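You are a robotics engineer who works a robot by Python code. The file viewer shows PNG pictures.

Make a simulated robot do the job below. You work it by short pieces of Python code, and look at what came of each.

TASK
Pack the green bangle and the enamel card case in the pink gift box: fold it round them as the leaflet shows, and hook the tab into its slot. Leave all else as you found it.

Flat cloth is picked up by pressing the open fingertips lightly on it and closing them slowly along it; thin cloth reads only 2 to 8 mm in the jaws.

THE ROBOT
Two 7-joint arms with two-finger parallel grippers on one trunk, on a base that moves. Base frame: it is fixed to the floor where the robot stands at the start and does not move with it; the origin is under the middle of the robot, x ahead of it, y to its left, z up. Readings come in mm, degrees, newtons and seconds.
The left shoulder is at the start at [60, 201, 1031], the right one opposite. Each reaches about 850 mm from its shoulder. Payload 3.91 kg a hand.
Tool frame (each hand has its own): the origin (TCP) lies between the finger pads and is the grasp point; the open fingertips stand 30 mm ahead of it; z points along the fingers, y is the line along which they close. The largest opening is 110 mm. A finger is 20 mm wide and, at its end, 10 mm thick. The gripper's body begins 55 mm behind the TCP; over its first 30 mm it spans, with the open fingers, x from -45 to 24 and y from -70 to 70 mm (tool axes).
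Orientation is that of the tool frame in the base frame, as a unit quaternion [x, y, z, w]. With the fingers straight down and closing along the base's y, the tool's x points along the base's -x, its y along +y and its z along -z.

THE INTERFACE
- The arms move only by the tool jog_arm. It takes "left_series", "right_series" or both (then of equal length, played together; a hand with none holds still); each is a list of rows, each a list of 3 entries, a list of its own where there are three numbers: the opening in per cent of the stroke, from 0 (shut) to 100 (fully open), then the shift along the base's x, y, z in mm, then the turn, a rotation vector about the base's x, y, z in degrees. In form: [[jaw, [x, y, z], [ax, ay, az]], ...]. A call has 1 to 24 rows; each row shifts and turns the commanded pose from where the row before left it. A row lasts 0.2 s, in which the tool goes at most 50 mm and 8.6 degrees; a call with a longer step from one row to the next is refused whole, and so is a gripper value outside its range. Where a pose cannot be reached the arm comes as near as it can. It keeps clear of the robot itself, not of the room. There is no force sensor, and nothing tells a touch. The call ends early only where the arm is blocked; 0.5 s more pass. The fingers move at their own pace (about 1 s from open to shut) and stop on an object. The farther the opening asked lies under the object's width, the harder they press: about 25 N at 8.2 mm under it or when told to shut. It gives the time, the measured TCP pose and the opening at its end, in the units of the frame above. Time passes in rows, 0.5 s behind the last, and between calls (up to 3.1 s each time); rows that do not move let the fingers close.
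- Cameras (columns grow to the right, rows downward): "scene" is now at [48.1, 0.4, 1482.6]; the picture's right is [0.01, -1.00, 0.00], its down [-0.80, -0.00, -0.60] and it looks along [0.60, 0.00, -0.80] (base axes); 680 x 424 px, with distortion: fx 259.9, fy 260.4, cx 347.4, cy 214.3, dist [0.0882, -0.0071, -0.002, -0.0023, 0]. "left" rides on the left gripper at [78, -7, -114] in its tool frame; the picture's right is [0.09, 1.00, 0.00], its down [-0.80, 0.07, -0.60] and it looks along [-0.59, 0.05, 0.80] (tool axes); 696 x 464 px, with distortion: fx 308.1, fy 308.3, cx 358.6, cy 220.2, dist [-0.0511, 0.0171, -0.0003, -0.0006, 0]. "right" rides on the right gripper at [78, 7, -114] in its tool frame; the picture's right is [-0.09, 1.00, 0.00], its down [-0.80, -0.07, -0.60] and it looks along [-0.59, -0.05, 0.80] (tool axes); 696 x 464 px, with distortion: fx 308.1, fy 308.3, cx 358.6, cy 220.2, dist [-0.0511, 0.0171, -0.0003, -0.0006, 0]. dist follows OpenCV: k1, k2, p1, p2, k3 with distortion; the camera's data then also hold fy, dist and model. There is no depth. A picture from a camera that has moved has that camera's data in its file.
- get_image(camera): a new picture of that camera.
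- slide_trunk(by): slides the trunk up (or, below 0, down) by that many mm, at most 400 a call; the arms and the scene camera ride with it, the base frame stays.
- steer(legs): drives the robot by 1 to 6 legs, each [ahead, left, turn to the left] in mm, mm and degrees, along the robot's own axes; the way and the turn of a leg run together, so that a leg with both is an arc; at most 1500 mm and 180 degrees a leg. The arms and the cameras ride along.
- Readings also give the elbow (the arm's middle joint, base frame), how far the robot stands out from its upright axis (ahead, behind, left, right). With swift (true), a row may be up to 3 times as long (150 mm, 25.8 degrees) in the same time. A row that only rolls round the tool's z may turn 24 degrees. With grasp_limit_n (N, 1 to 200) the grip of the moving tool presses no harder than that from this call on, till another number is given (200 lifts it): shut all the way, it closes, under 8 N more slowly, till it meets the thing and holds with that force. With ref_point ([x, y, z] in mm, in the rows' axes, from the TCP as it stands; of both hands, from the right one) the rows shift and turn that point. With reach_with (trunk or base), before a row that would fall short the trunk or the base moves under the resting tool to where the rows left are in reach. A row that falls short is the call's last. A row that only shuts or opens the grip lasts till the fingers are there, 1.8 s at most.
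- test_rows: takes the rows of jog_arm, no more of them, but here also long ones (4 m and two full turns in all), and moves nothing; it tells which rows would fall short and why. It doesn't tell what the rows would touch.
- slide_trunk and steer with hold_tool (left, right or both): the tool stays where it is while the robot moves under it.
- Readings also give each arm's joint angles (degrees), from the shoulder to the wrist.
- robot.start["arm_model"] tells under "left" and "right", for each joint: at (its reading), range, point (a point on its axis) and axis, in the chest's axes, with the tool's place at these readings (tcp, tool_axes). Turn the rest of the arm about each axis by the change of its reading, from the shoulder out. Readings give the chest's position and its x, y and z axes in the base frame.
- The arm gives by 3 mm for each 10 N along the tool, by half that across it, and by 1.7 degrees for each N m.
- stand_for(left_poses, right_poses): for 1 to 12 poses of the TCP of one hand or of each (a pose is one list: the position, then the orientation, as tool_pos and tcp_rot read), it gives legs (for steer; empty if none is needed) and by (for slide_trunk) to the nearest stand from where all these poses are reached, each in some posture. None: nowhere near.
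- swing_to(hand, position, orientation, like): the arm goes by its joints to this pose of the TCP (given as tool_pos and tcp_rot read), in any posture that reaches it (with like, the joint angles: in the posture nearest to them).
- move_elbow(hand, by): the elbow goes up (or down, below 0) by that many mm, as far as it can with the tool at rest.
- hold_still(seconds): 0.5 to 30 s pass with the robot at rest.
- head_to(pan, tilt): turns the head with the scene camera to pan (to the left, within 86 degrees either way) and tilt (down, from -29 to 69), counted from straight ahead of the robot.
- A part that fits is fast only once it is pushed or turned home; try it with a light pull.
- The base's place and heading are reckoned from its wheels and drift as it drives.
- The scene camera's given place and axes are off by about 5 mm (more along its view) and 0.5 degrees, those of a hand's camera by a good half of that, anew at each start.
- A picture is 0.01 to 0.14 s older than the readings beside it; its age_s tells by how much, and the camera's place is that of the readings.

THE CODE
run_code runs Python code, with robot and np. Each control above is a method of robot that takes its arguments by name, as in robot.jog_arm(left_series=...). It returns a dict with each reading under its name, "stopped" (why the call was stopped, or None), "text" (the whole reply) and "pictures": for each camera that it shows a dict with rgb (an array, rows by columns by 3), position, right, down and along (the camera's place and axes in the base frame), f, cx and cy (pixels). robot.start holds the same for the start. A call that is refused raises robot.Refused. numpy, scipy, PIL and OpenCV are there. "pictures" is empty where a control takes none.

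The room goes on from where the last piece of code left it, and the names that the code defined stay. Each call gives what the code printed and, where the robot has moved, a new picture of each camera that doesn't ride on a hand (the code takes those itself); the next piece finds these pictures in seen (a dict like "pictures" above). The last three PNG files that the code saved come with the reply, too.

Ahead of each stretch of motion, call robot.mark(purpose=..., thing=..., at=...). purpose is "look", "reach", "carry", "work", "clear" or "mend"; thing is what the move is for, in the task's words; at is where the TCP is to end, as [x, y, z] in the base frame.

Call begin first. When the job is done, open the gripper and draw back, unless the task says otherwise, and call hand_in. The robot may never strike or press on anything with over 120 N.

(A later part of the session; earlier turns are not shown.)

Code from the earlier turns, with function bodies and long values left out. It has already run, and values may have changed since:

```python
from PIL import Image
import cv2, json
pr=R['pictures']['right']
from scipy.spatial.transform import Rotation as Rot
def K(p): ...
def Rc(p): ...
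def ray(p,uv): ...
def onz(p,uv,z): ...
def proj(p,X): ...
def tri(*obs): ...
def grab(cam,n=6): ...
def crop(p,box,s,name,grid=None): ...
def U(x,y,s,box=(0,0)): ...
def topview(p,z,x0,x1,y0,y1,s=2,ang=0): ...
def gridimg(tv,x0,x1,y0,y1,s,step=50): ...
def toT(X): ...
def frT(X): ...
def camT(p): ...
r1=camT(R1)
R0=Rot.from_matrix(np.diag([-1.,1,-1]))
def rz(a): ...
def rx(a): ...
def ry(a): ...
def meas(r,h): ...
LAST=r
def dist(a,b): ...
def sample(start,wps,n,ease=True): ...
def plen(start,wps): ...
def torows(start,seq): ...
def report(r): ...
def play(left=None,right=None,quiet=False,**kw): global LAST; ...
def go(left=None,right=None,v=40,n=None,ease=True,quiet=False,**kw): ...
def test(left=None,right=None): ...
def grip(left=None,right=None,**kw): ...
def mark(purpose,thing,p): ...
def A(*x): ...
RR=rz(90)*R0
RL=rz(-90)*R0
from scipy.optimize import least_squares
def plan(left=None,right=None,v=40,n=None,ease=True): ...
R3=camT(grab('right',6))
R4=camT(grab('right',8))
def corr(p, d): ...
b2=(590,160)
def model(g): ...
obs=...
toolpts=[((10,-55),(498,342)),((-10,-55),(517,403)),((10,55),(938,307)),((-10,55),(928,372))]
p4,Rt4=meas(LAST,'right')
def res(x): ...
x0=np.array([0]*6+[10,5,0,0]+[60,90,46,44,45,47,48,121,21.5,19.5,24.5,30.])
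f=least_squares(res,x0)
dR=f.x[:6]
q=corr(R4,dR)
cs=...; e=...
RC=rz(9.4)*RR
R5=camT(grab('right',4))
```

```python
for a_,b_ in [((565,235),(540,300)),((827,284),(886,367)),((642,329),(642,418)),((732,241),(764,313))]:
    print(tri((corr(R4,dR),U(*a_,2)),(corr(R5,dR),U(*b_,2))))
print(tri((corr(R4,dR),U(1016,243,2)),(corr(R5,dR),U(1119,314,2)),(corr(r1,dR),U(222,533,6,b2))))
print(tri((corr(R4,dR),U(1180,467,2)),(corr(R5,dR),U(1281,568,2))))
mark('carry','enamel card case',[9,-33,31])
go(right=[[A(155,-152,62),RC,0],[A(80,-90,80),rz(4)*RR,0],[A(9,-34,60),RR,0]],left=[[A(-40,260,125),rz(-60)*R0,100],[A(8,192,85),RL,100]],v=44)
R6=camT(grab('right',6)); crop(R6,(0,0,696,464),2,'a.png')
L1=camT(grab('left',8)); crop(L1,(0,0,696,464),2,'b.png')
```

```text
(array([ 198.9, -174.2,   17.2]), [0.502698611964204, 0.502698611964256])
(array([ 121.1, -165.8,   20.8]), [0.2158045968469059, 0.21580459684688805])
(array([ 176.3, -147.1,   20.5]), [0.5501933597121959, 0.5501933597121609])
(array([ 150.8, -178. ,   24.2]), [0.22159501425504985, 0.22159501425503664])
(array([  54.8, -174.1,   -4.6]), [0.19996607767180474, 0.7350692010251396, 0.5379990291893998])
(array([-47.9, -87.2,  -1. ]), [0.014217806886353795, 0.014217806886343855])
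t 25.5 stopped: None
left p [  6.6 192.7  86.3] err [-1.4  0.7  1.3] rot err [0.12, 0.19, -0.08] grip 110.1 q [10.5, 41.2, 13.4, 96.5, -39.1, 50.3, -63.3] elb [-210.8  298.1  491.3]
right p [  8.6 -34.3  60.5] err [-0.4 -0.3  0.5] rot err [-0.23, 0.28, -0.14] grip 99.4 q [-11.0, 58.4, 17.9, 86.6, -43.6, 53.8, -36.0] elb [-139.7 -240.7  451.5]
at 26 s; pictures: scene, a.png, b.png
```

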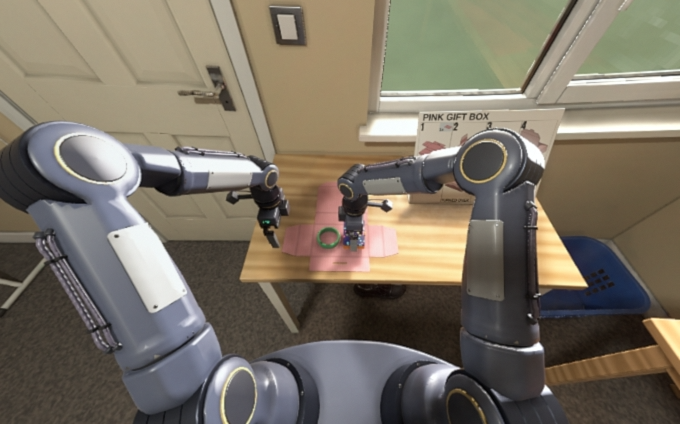

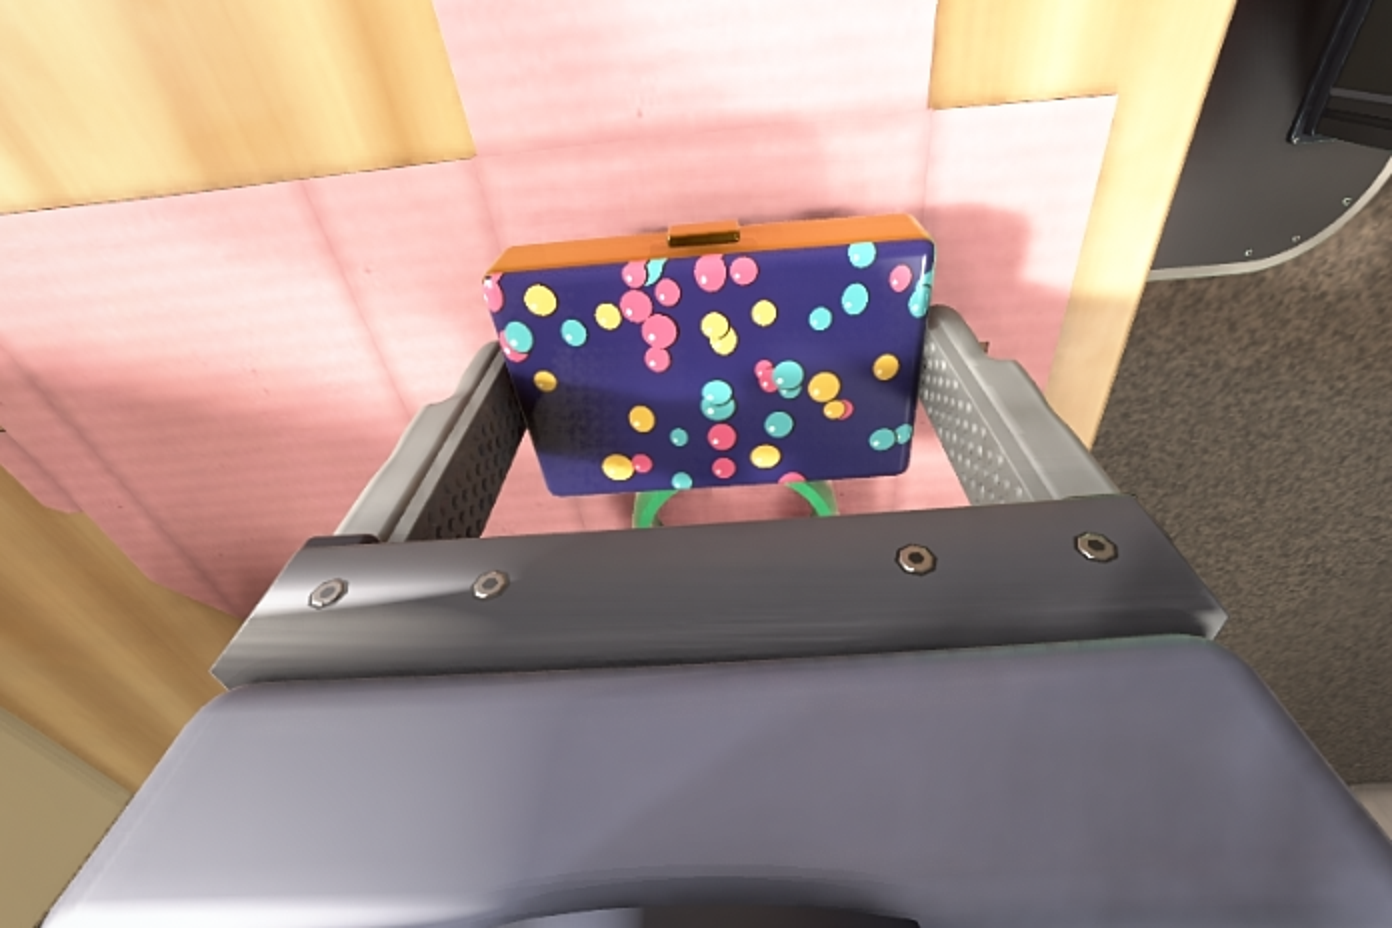

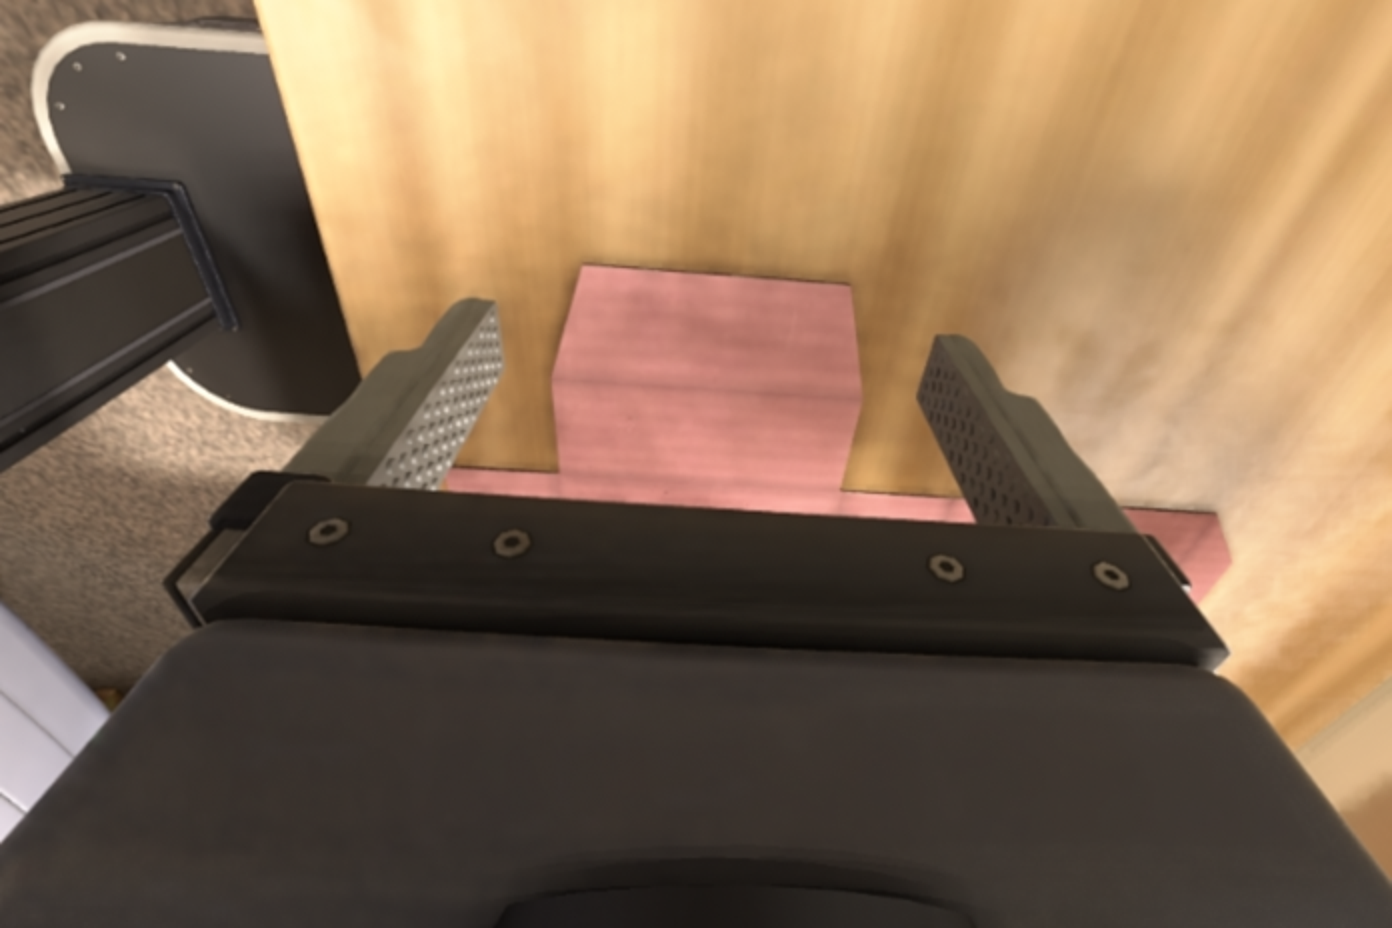

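```python
crop(R6,(0,160,130,320),8,'a.png')
obs+=[(R6,'bFR',U(472,157,2)),(R6,'bNR',U(930,110,2)),(R6,'fwR',U(1117,95,2)),(R6,'lidR',U(300,181,2)),(R5,'rfF',U(1119,314,2)),(R5,'bNR',U(1281,568,2))]
def model(g):
    a,b,H,F,ft,Hf,Hb,Lx,sw,s1_,s2_=g
    M=dict(rfF=(ft,-b-H-F),rfN=(-ft,-b-H-F),rwN=(-a+1.,-b-H),rwF=(a-1.,-b-H),fwR=(-a-Hf,-b),fwL=(-a-Hf,b),lipR=(a+Hb+Lx,-b),lipL=(a+Hb+Lx,b),lidR=(a+Hb,-b),lidL=(a+Hb,b),
      bFR=(a-1.,-b),bNR=(-a+1.,-b),s1=(-a-s1_,-sw),s2=(-a-s2_,-sw),s3=(-a-s2_,sw),s4=(-a-s1_,sw))
    for k,k2 in(('rfF','lfF'),('rfN','lfN'),('rwN','lwN'),('rwF','lwF'),('bFR','bFL'),('bNR','bNL')): M[k2]=(M[k][0],-M[k][1])
    return M
obsL=[(L1,k,U(*uv,2)) for k,uv in dict(lfN=(582,266),lfF=(851,285),lwN=(552,377),lwF=(862,399),bNL=(559,473),bFL=(841,491),lipL=(1217,514)).items()]
toolL=[((10,-55),(496,302)),((-10,-55),(503,367)),((10,55),(936,336)),((-10,55),(917,398))]
pL1,RtL1=meas(LAST,'left')
def res2(x):
    out=list(res(x[:22])); d=x[22:28]; cx,cy,th,z=x[6:10]; M=model(x[10:21])
    for p,k,uv in obsL:
        X=rz(th).apply([*M[k],0])+[cx,cy,z]; out+=list((proj(corr(p,d),X)[0]-uv)/0.7)
    for t,uv in toolL: out+=list((proj(corr(L1,d),pL1+RtL1.apply([*t,x[21]]))[0]-U(*uv,2))/0.7)
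    return np.array(out+list(d[:3]/[2,2,3])+list(d[3:]/0.3))
f2=least_squares(res2,np.r_[f.x,np.zeros(6)]); print(np.round(f2.x,2).tolist()); print(np.round(f2.fun,1).tolist()); print(np.sqrt(np.diag(np.linalg.inv(f2.jac.T@f2.jac))))
dR=f2.x[:6]; dL=f2.x[22:28]
zt=f2.x[9]
for p,k,uv in obsL: print(k,onz(corr(p,dL),uv,zt))
for p,k,uv in obs[-6:]: print(k,onz(corr(p,dR),uv,zt))
q=corr(R6,dR)
cs=np.array([onz(q,U(*uv,2),16+28.6) for uv in [(482,277),(937,238),(908,472),(550,497)]]); print(cs,cs.mean(0))
```

```text
[0.6, 0.44, 1.89, 0.27, 0.21, 0.1, 7.42, 8.04, 0.31, -4.49, 61.57, 90.64, 46.82, 45.05, 45.83, 47.53, 49.89, 121.56, 21.9, 19.35, 24.92, 29.84, 1.18, 1.85, 3.56, 0.41, -0.55, 0.2]
[0.5, -0.3, 0.6, -1.7, -1.0, -0.3, 0.6, 0.0, -1.1, 1.0, 3.7, -1.1, -0.1, -1.6, -0.2, -0.8, -0.1, -0.5, -0.0, -0.8, 0.1, -0.8, 1.0, 1.3, -0.1, 1.3, 0.6, 2.3, 0.2, 1.7, 1.1, 0.8, 0.8, 1.3, 0.7, -0.1, 0.7, 0.2, -1.0, 0.0, -0.7, -0.9, -3.3, -1.5, -0.3, -1.4, -2.7, 0.5, 1.6, -1.1, 3.1, 2.0, -1.8, -1.0, -0.9, 2.5, 0.3, 0.2, 0.6, 0.9, 0.7, 0.3, -0.1, 0.3, -1.4, -0.2, -0.3, -1.8, -0.2, 2.3, -0.2, -0.2, -0.3, 0.6, -0.1, -1.1, -0.2, -0.2, -1.6, 1.6, 2.7, 0.1, -1.1, -1.3, 2.3, 0.6, 0.9, 1.2, 1.4, -1.8, 0.7]
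[0.3 0.8 1.  0.1 0.1 0.1 0.2 0.2 0.1 1.2 0.2 0.2 0.4 0.4 0.2 0.4 0.4 0.7
 0.2 0.4 0.4 1.2 0.6 0.9 1.  0.2 0.2 0.1]
lfN [-39.5 189.6  -4.5]
lfF [ 52.4 190.7  -4.5]
lwN [-52.9 145.1  -4.5]
lwF [ 66.1 145.6  -4.5]
bNL [-53.5  98.2  -4.5]
bFL [67.2 98.9 -4.5]
lipL [240.8  99.9  -4.5]
bFR [ 68.7 -82.4  -4.5]
bNR [-53.  -82.9  -4.5]
fwR [-101.5  -82.9   -4.5]
lidR [118.3 -81.3  -4.5]
rfF [  53.9 -173.7   -4.5]
bNR [-53.8 -83.4  -4.5]
[[ 55.4 -66.3  44.6]
 [-42.  -66.   44.6]
 [-41.7  -2.8  44.6]
 [ 56.1  -3.1  44.6]] [  6.9 -34.6  44.6]
at 26 s; pictures: a.png
```

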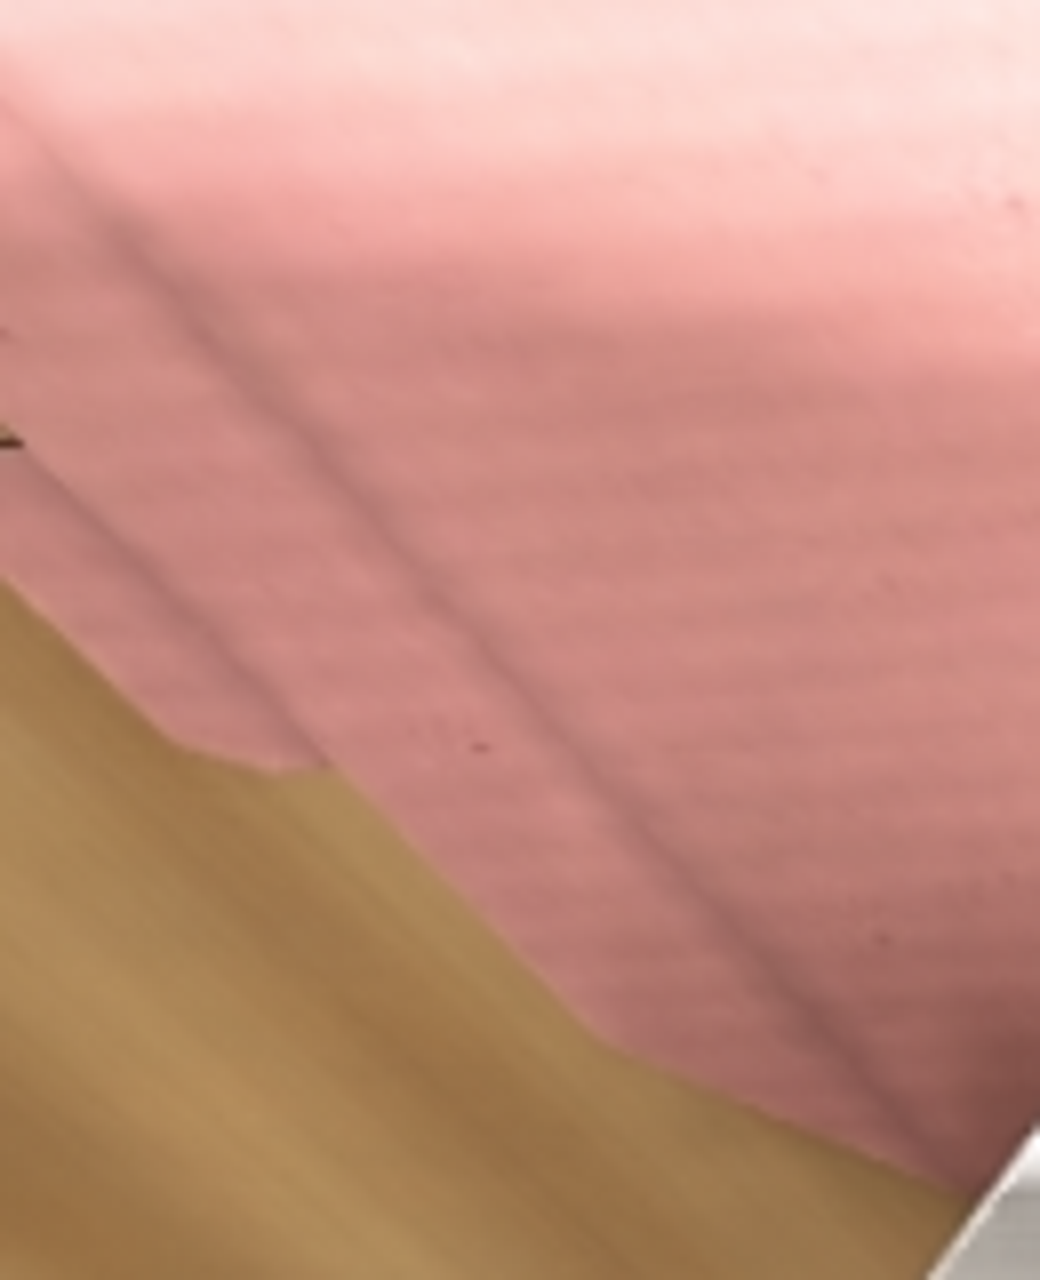

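```python
q=corr(R6,dR)
for k,uv in dict(tabbase=(335,765),sh=(275,772),tip=(175,742),base2=(20,443),lipE=(595,1035),lipC=(965,1195),tipedge=(3,578)).items(): print(k,onz(q,U(*uv,8,(0,160)),zt)-[7.4,8,zt])
mark('carry','enamel card case',[9,-33,31])
go(right=[[A(9.5,-33,31),RR,0]],v=13,quiet=True)
mark('clear','enamel card case',[9,-33,62])
grip(right=100,quiet=True)
mark('reach','pink gift box, side flaps',[9,-174,26])
go(right=[[A(9,-36,60),RR,100],[A(9,-110,72),RR,100],[A(9,-168,52),RR,100],[A(9.3,-174,33),RR,100]],left=[[A(8,191,60),RL,100],[A(7.6,190,33),RL,100]],v=30)
R7=corr(camT(grab('right',6)),dR); crop(R7,(0,0,696,464),2,'a.png')
L2=corr(camT(grab('left',6)),dL); crop(L2,(0,0,696,464),2,'b.png')
```

```text
tabbase [259.   20.8   0. ]
sh [265.8  21.1   0. ]
tip [272.8  16.5   0. ]
base2 [259.7 -18.7   0. ]
lipE [258.4  60.8   0. ]
lipC [232.1  90.4   0. ]
tipedge [273.5  -4.4   0. ]
t 30.3 stopped: None
left p [  6.2 189.4  34.3] err [-1.4 -0.6  1.3] rot err [0.12, 0.19, 0.02] grip 110.1 q [10.3, 47.5, 10.5, 96.4, -42.4, 43.9, -60.6] elb [-185.5  293.5  464.4]
right p [   8.3 -174.5   33.1] err [-1.  -0.5  0.1] rot err [0.0, 0.0, -0.14] grip 109.9 q [4.6, 51.2, 14.1, 96.2, -46.3, 45.5, -48.3] elb [-161.5 -322.3  459. ]
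at 30 s; pictures: scene, a.png, b.png
```

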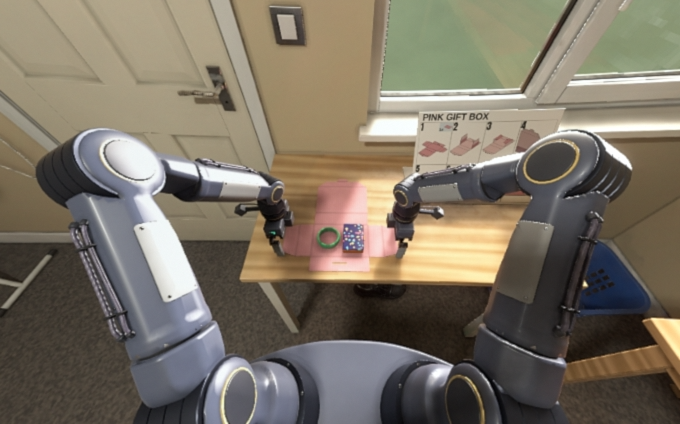

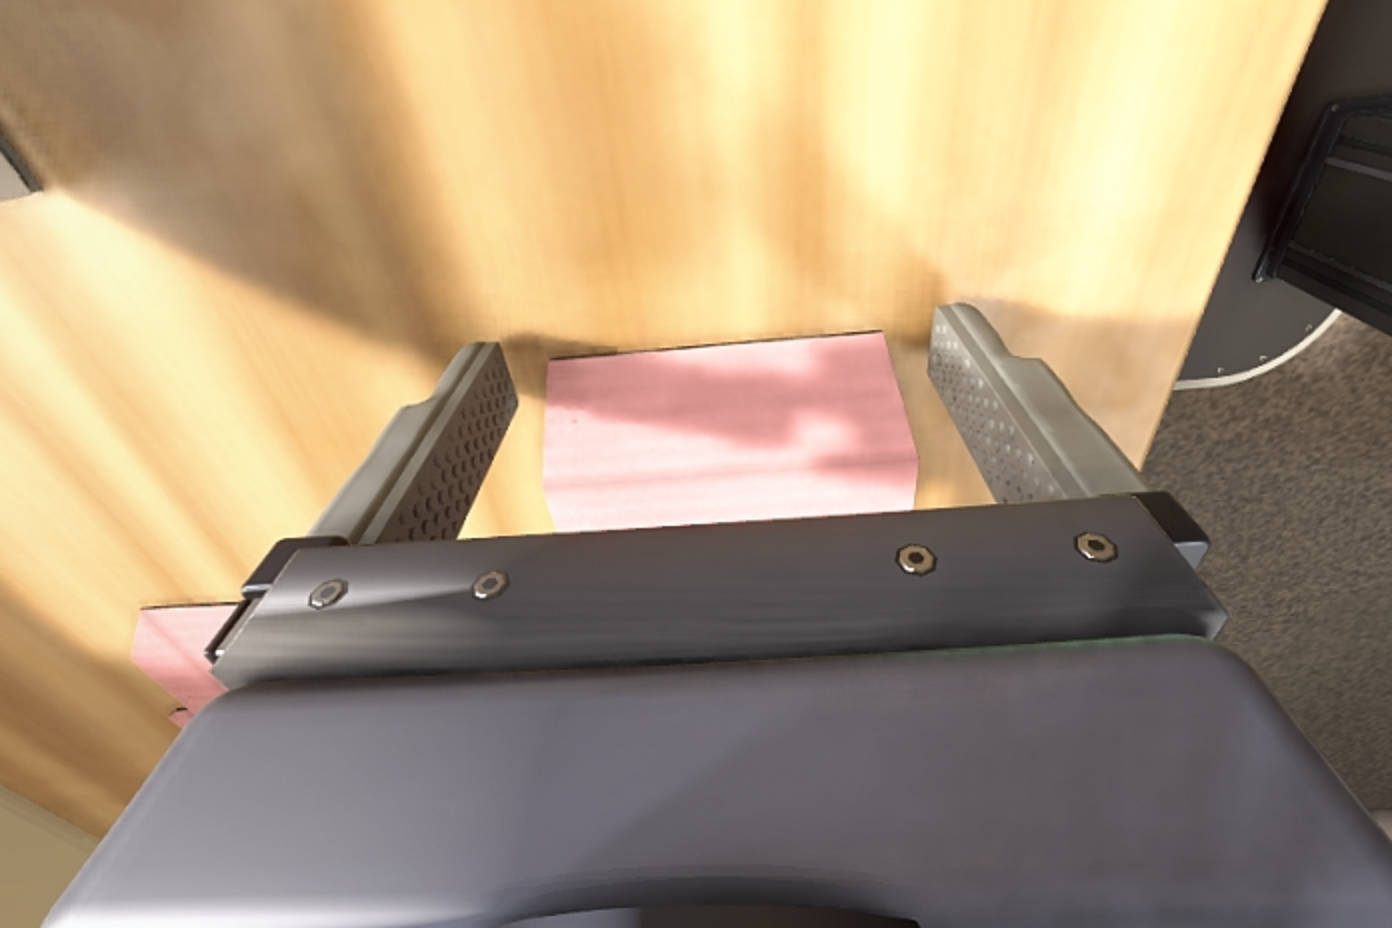

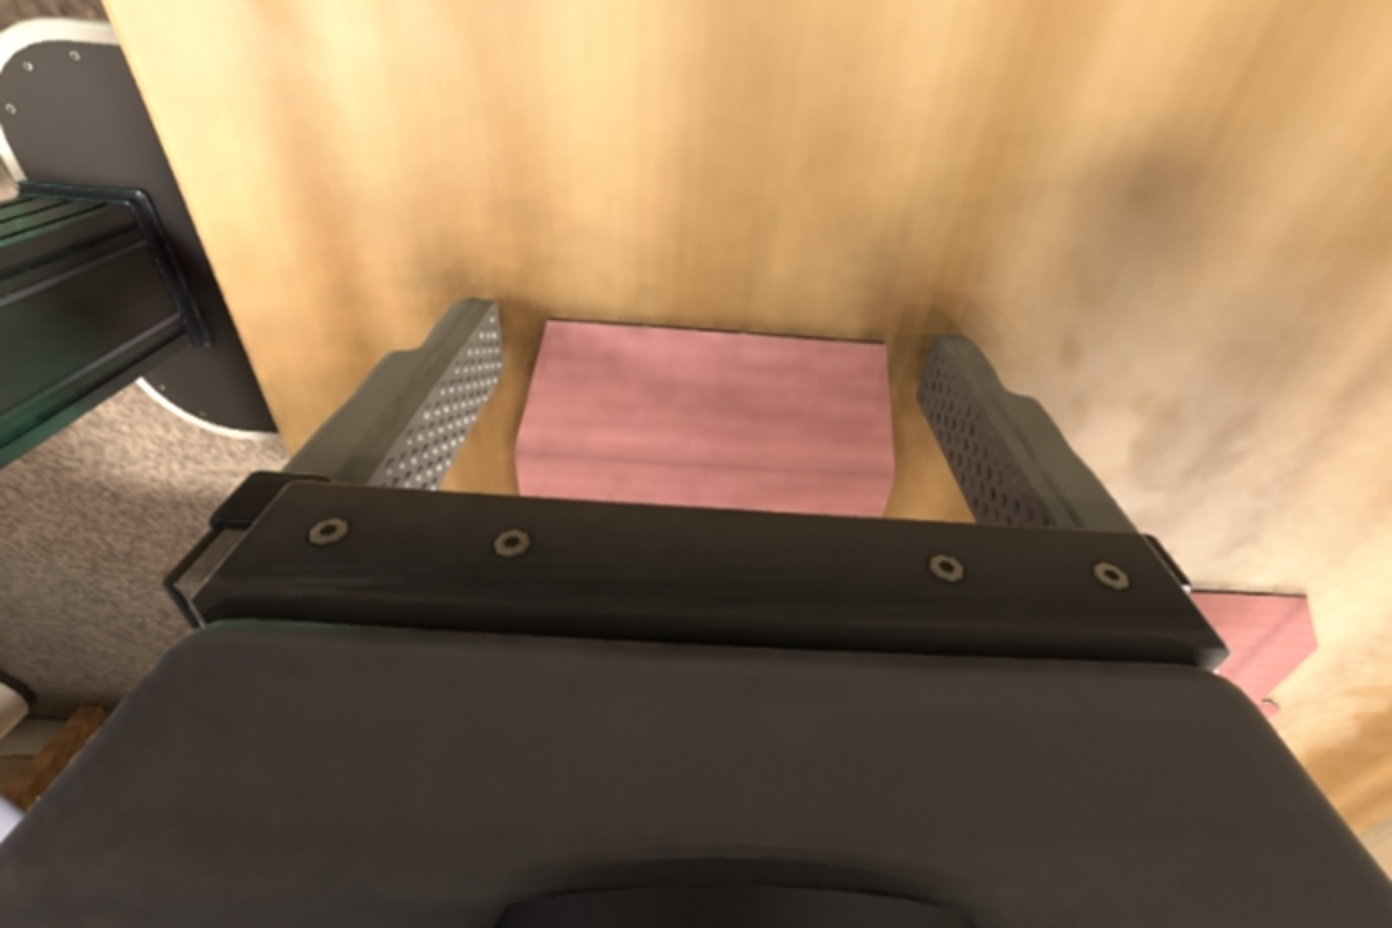

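```python
print([onz(R7,U(*uv,2),zt) for uv in[(549,359),(883,332)]],[onz(L2,U(*uv,2),zt) for uv in[(547,321),(886,343)]])
go(right=[[A(9.3,-174,25),RR,100]],left=[[A(7.6,190,24),RL,100]],n=3)
print(LAST['chest position'])
```

```text
[array([  53.4, -175.9,   -4.5]), array([ -38. , -175.9,   -4.5])] [array([-39.8, 190. ,  -4.5]), array([ 51.8, 191.3,  -4.5])]
t 31.1 stopped: None
left p [  6.2 188.2  26.8] err [-1.4 -1.8  2.8] rot err [0.12, 0.19, -0.08] grip 109.9 q [10.4, 48.5, 10.0, 96.4, -42.9, 42.8, -60.3] elb [-181.5  293.7  464.9]
right p [   7.7 -174.9   26. ] err [-1.6 -0.9  1. ] rot err [0.0, 0.0, -0.14] grip 109.9 q [4.6, 52.1, 13.5, 96.2, -46.9, 44.5, -47.9] elb [-157.9 -321.2  456.7]
[216.7, 389.8, 1031.0]
at 31 s; pictures: scene
```

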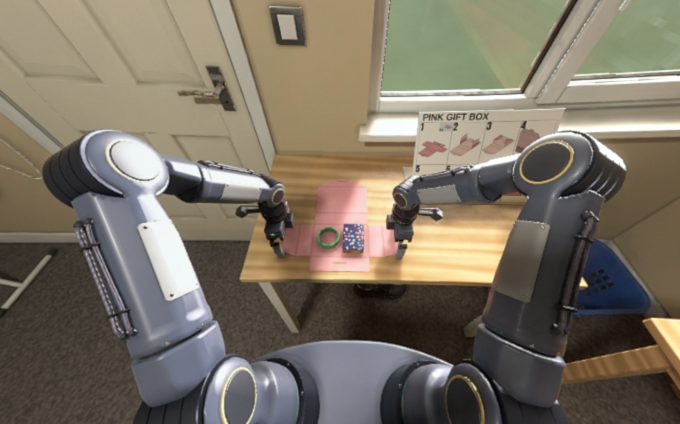

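```python
R8=corr(camT(grab('right',8)),dR); L3=corr(camT(grab('left',8)),dL)
def gray(p): return cv2.cvtColor(p['rgb'],cv2.COLOR_RGB2GRAY).astype(np.float32)
def refine(p,uvs,w=4):
    c=np.array(uvs,np.float32).reshape(-1,1,2); g=gray(p)
    return cv2.cornerSubPix(g,c,(w,w),(-1,-1),(3,50,1e-3))[:,0]
def track(pa,pb,uvs,guess=None,win=15):
    a=np.array(uvs,np.float32).reshape(-1,1,2); b=a.copy() if guess is None else np.array(guess,np.float32).reshape(-1,1,2)
    ga=pa['rgb'][...,2].copy(); gb=pb['rgb'][...,2].copy()
    b,st,e=cv2.calcOpticalFlowPyrLK(ga,gb,a,b,winSize=(win,win),maxLevel=2,flags=cv2.OPTFLOW_USE_INITIAL_FLOW); return b[:,0]
for pa,pb,uv in((R7,R8,[U(549,359,2),U(883,332,2)]),(L2,L3,[U(547,321,2),U(886,343,2)])):
    X=np.array([onz(pa,u,zt) for u in uv]); t=track(pa,pb,uv,proj(pb,X))
    def rs(s):
        q=dict(pb); q['position']=pb['position']+s; return (proj(q,X)-t).ravel()
    s=least_squares(rs,np.zeros(3)).x; print(np.round(pb['position']-pa['position'],2).tolist(),np.round(pb['position']+s-pa['position'],2).tolist())
im=Image.new('RGB',(1500,1200))
im.paste(Image.fromarray(R8['rgb']).crop((230,140,480,240)).resize((1500,600),Image.BICUBIC),(0,0)); im.paste(Image.fromarray(L3['rgb']).crop((230,140,480,240)).resize((1500,600),Image.BICUBIC),(0,600)); im.save('a.png')
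```

```text
[-0.43, 2.44, -7.9] [-0.23, -1.88, -3.12]
[-0.17, -0.85, -6.8] [0.02, 1.33, -6.12]
at 31 s; pictures: a.png
```

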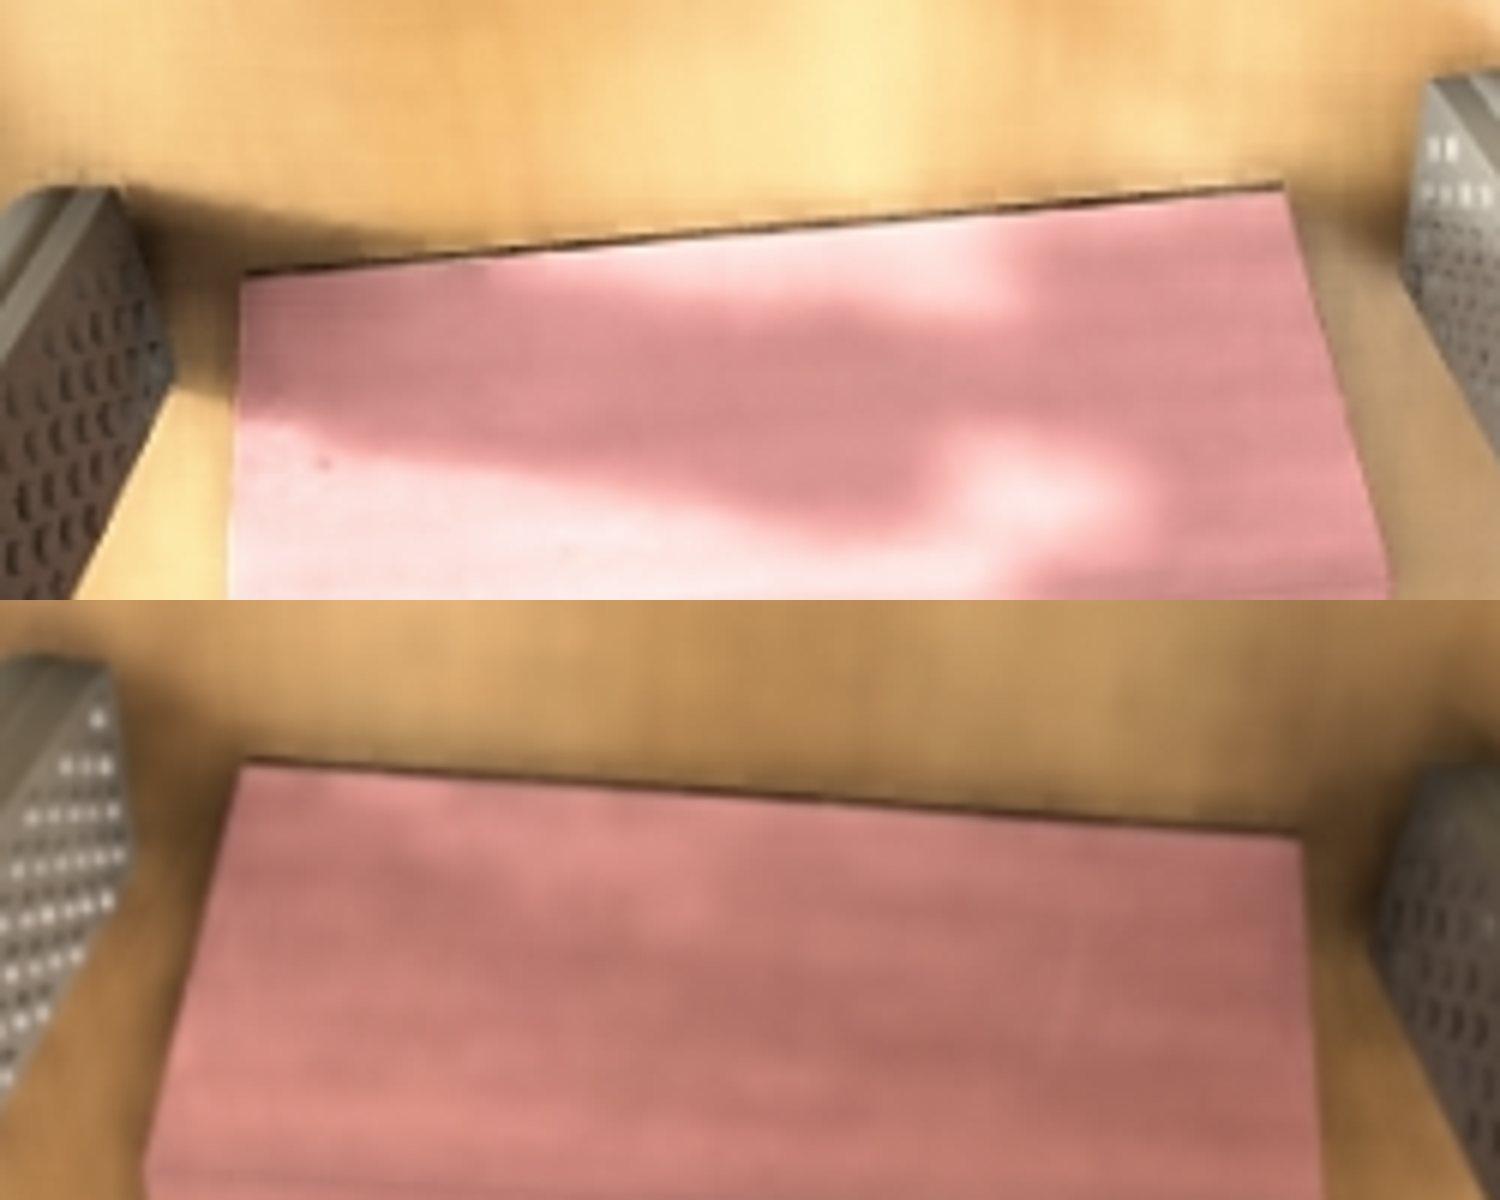

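```python
go(right=[[A(9.3,-174,23.3),RR,100]],left=[[A(7.6,190,22.8),RL,100]],n=1)
R9=corr(camT(grab('right',8)),dR); L4=corr(camT(grab('left',8)),dL)
for pa,pb,uv in((R8,R9,[U(243,277,6,(230,140)),U(1285,187,6,(230,140)),(100,120),(560,100),(350,60)]),(L3,L4,[U(243,163,6,(230,140)),U(1302,235,6,(230,140)),(120,100),(560,100),(350,60)])):
    t=track(pa,pb,uv,win=25); print(np.round(t-uv,2).tolist())
```

```text
t 31.5 stopped: None
left p [  6.1 188.2  26.6] err [-1.5 -1.8  3.8] rot err [0.16, 0.03, 0.02] grip 109.9 q [10.4, 48.5, 9.9, 96.4, -43.0, 42.6, -60.2] elb [-181.5  293.7  464.9]
right p [   7.9 -174.9   25.9] err [-1.4 -0.9  2.6] rot err [0.0, 0.0, -0.14] grip 110.0 q [4.6, 52.2, 13.6, 96.0, -46.8, 44.6, -48.0] elb [-157.3 -318.5  456.4]
[[-0.08, -0.03], [0.35, -0.09], [2.05, -0.31], [-0.66, 3.93], [-1.04, -1.55]]
[[-0.04, 0.38], [-0.17, 0.07], [-3.04, -3.58], [-3.34, 3.7], [-1.07, -5.58]]
at 32 s; pictures: scene
```

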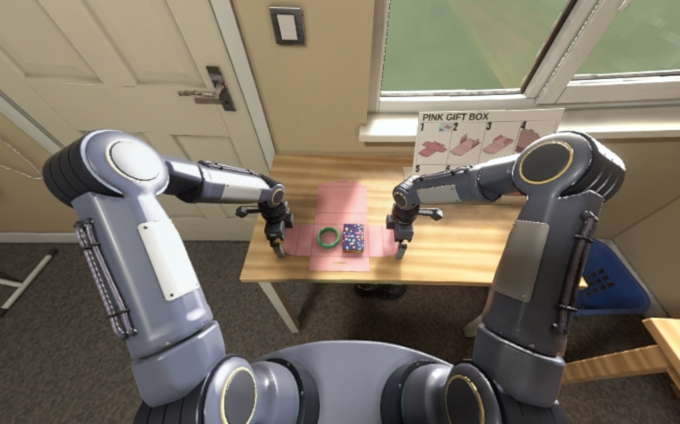

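```python
ZT0=-4.0
mark('work','pink gift box, side flaps',[8,-175,26])
rr=grip(left=85,right=85,grasp_limit_n=7)
def both(n=4,box=(200,120,520,280),s=4.5,name='a.png'):
    Rr=corr(camT(grab('right',n)),dR); Ll=corr(camT(grab('left',n)),dL)
    w,h=int((box[2]-box[0])*s),int((box[3]-box[1])*s)
    im=Image.new('RGB',(w,2*h))
    im.paste(Image.fromarray(Rr['rgb']).crop(box).resize((w,h),Image.BICUBIC),(0,0)); im.paste(Image.fromarray(Ll['rgb']).crop(box).resize((w,h),Image.BICUBIC),(0,h)); im.save(name)
    return Rr,Ll
R10,L5=both()
```

```text
t 33.1 stopped: None
left p [  6.  188.7  26.6] err [-1.6 -1.3  3.8] rot err [0.0, 0.0, 0.02] grip 97.4 q [10.5, 48.5, 10.0, 96.4, -43.0, 42.6, -60.4] elb [-178.9  293.1  461.3]
right p [   7.9 -174.9   25.6] err [-1.4 -0.9  2.3] rot err [0.0, 0.0, -0.14] grip 97.2 q [4.6, 52.2, 13.6, 95.9, -46.7, 44.6, -48.0] elb [-157.3 -318.5  456.4]
at 33 s; pictures: scene, a.png
```

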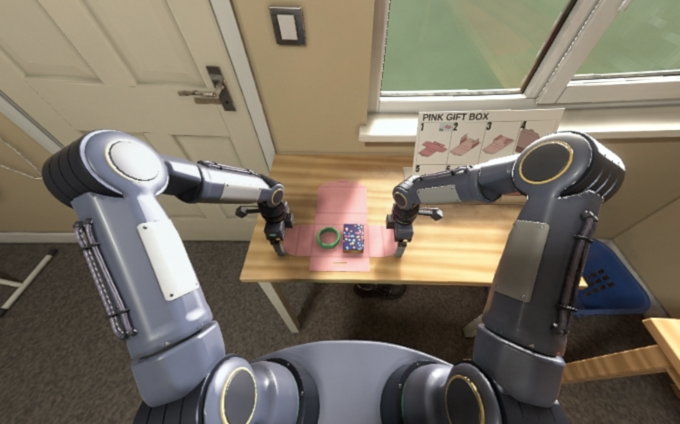

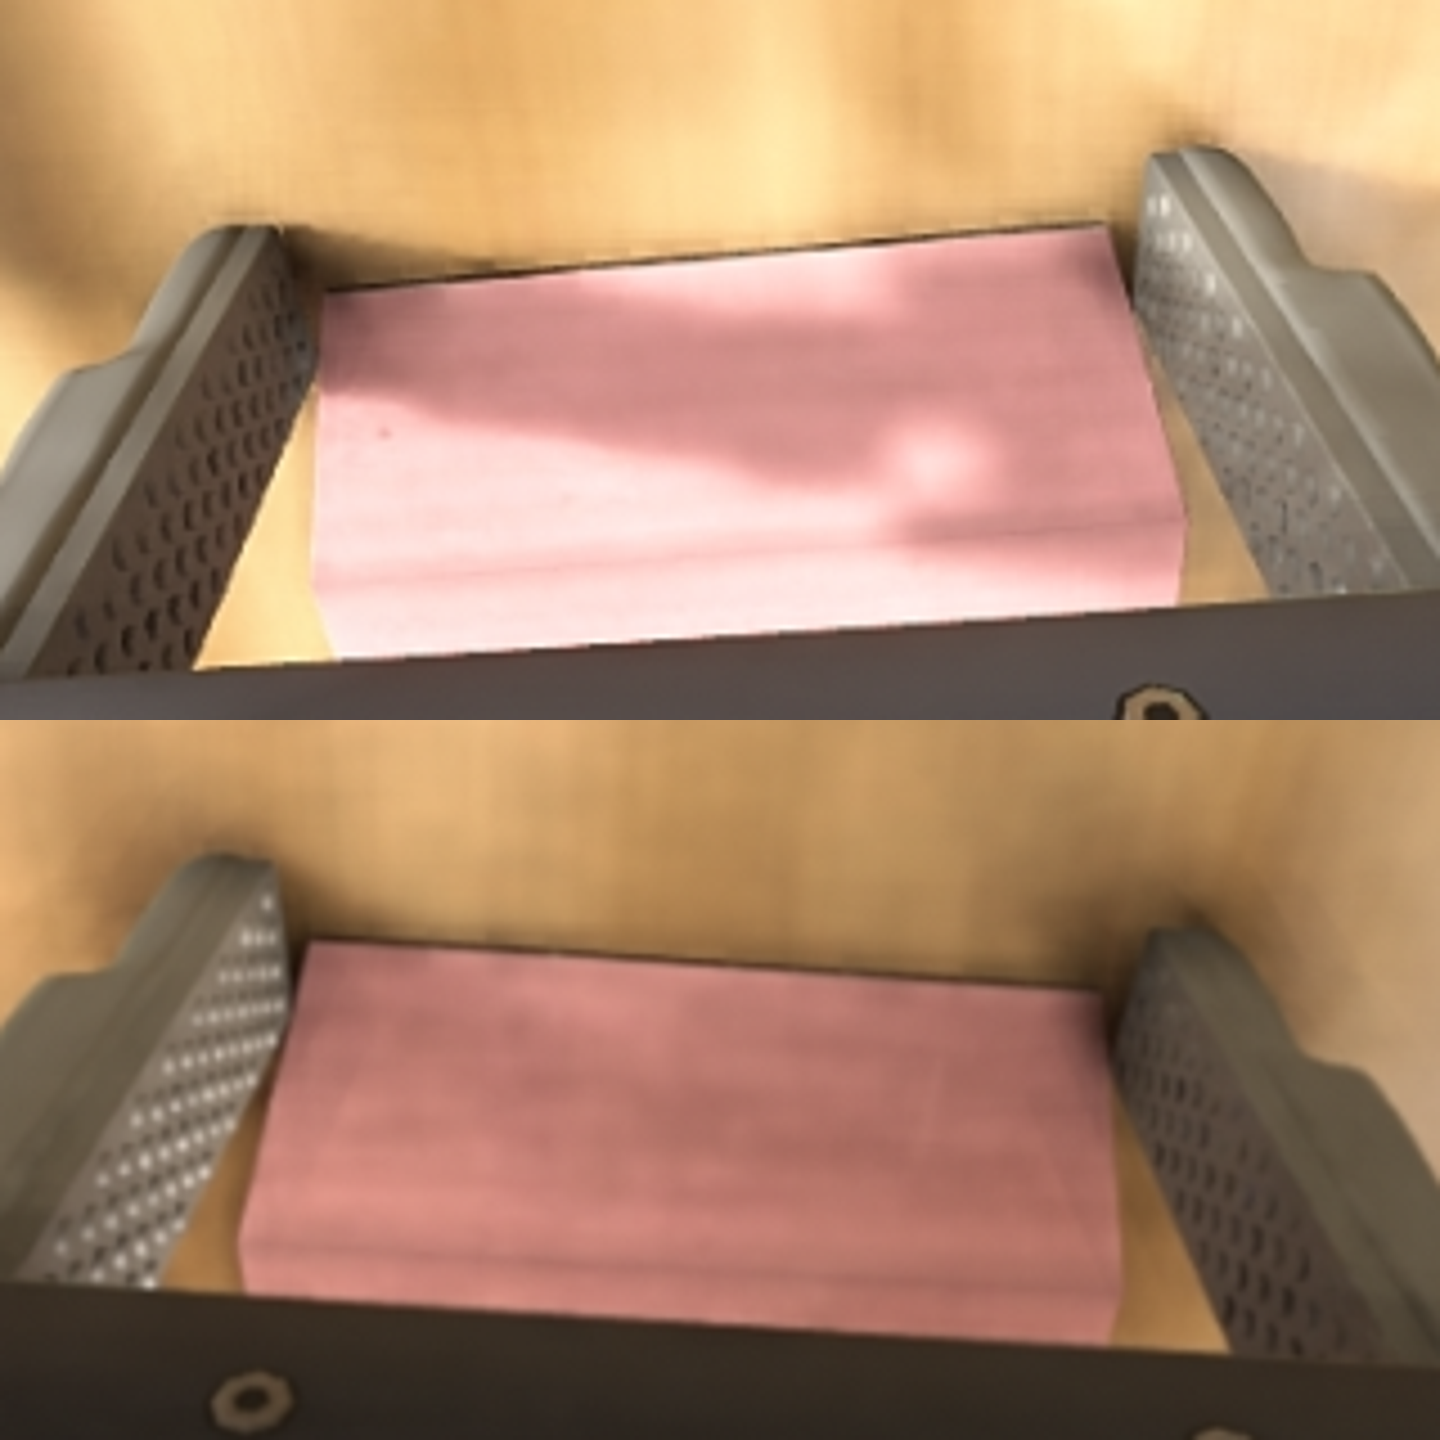

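```python
YC=8.0; Bh=90.6
offL=A(1.3,1.0,-1.2); offR=A(1.4,0.8,-0.3)   # commanded minus reached
def arcpose(side,r,th,x=None,j=85):
    s=1 if side=='left' else -1
    y=YC+s*(Bh+r*np.cos(np.radians(th))+10); z=ZT0+r*np.sin(np.radians(th))+30
    x=(6.2 if s>0 else 7.9) if x is None else x
    return [A(x,y,z)+(offL if s>0 else offR),RL if s>0 else RR,j]
ths=[2,6,12,19,26,33,38,40]
Ls=[arcpose('left',80.1-1.5*t/40,t) for t in ths]; Rs=[arcpose('right',82.3-1.5*t/40,t) for t in ths]
mark('work','pink gift box, side walls',Rs[-1][0])
play(left=Ls,right=Rs,grasp_limit_n=5)
R11,L6=both(box=(150,100,570,300),s=3.5)
S2=camT(grab('scene',6)); crop(S2,(255,170,425,290),8,'b.png')
```

```text
t 35.7 stopped: None
left p [  6.  170.6  75.9] err [-1.5  0.8  0.6] rot err [-0.03, 0.16, 0.02] grip 94.9 q [7.7, 43.3, 12.7, 96.8, -39.6, 48.8, -60.1] elb [-198.6  291.6  487.9]
right p [   8.1 -153.6   77.4] err [-1.2  0.1 -0.2] rot err [-0.13, 0.22, -0.14] grip 93.9 q [2.9, 47.5, 18.2, 95.6, -44.1, 51.7, -47.3] elb [-173.9 -321.5  477.1]
at 36 s; pictures: scene, a.png, b.png
```

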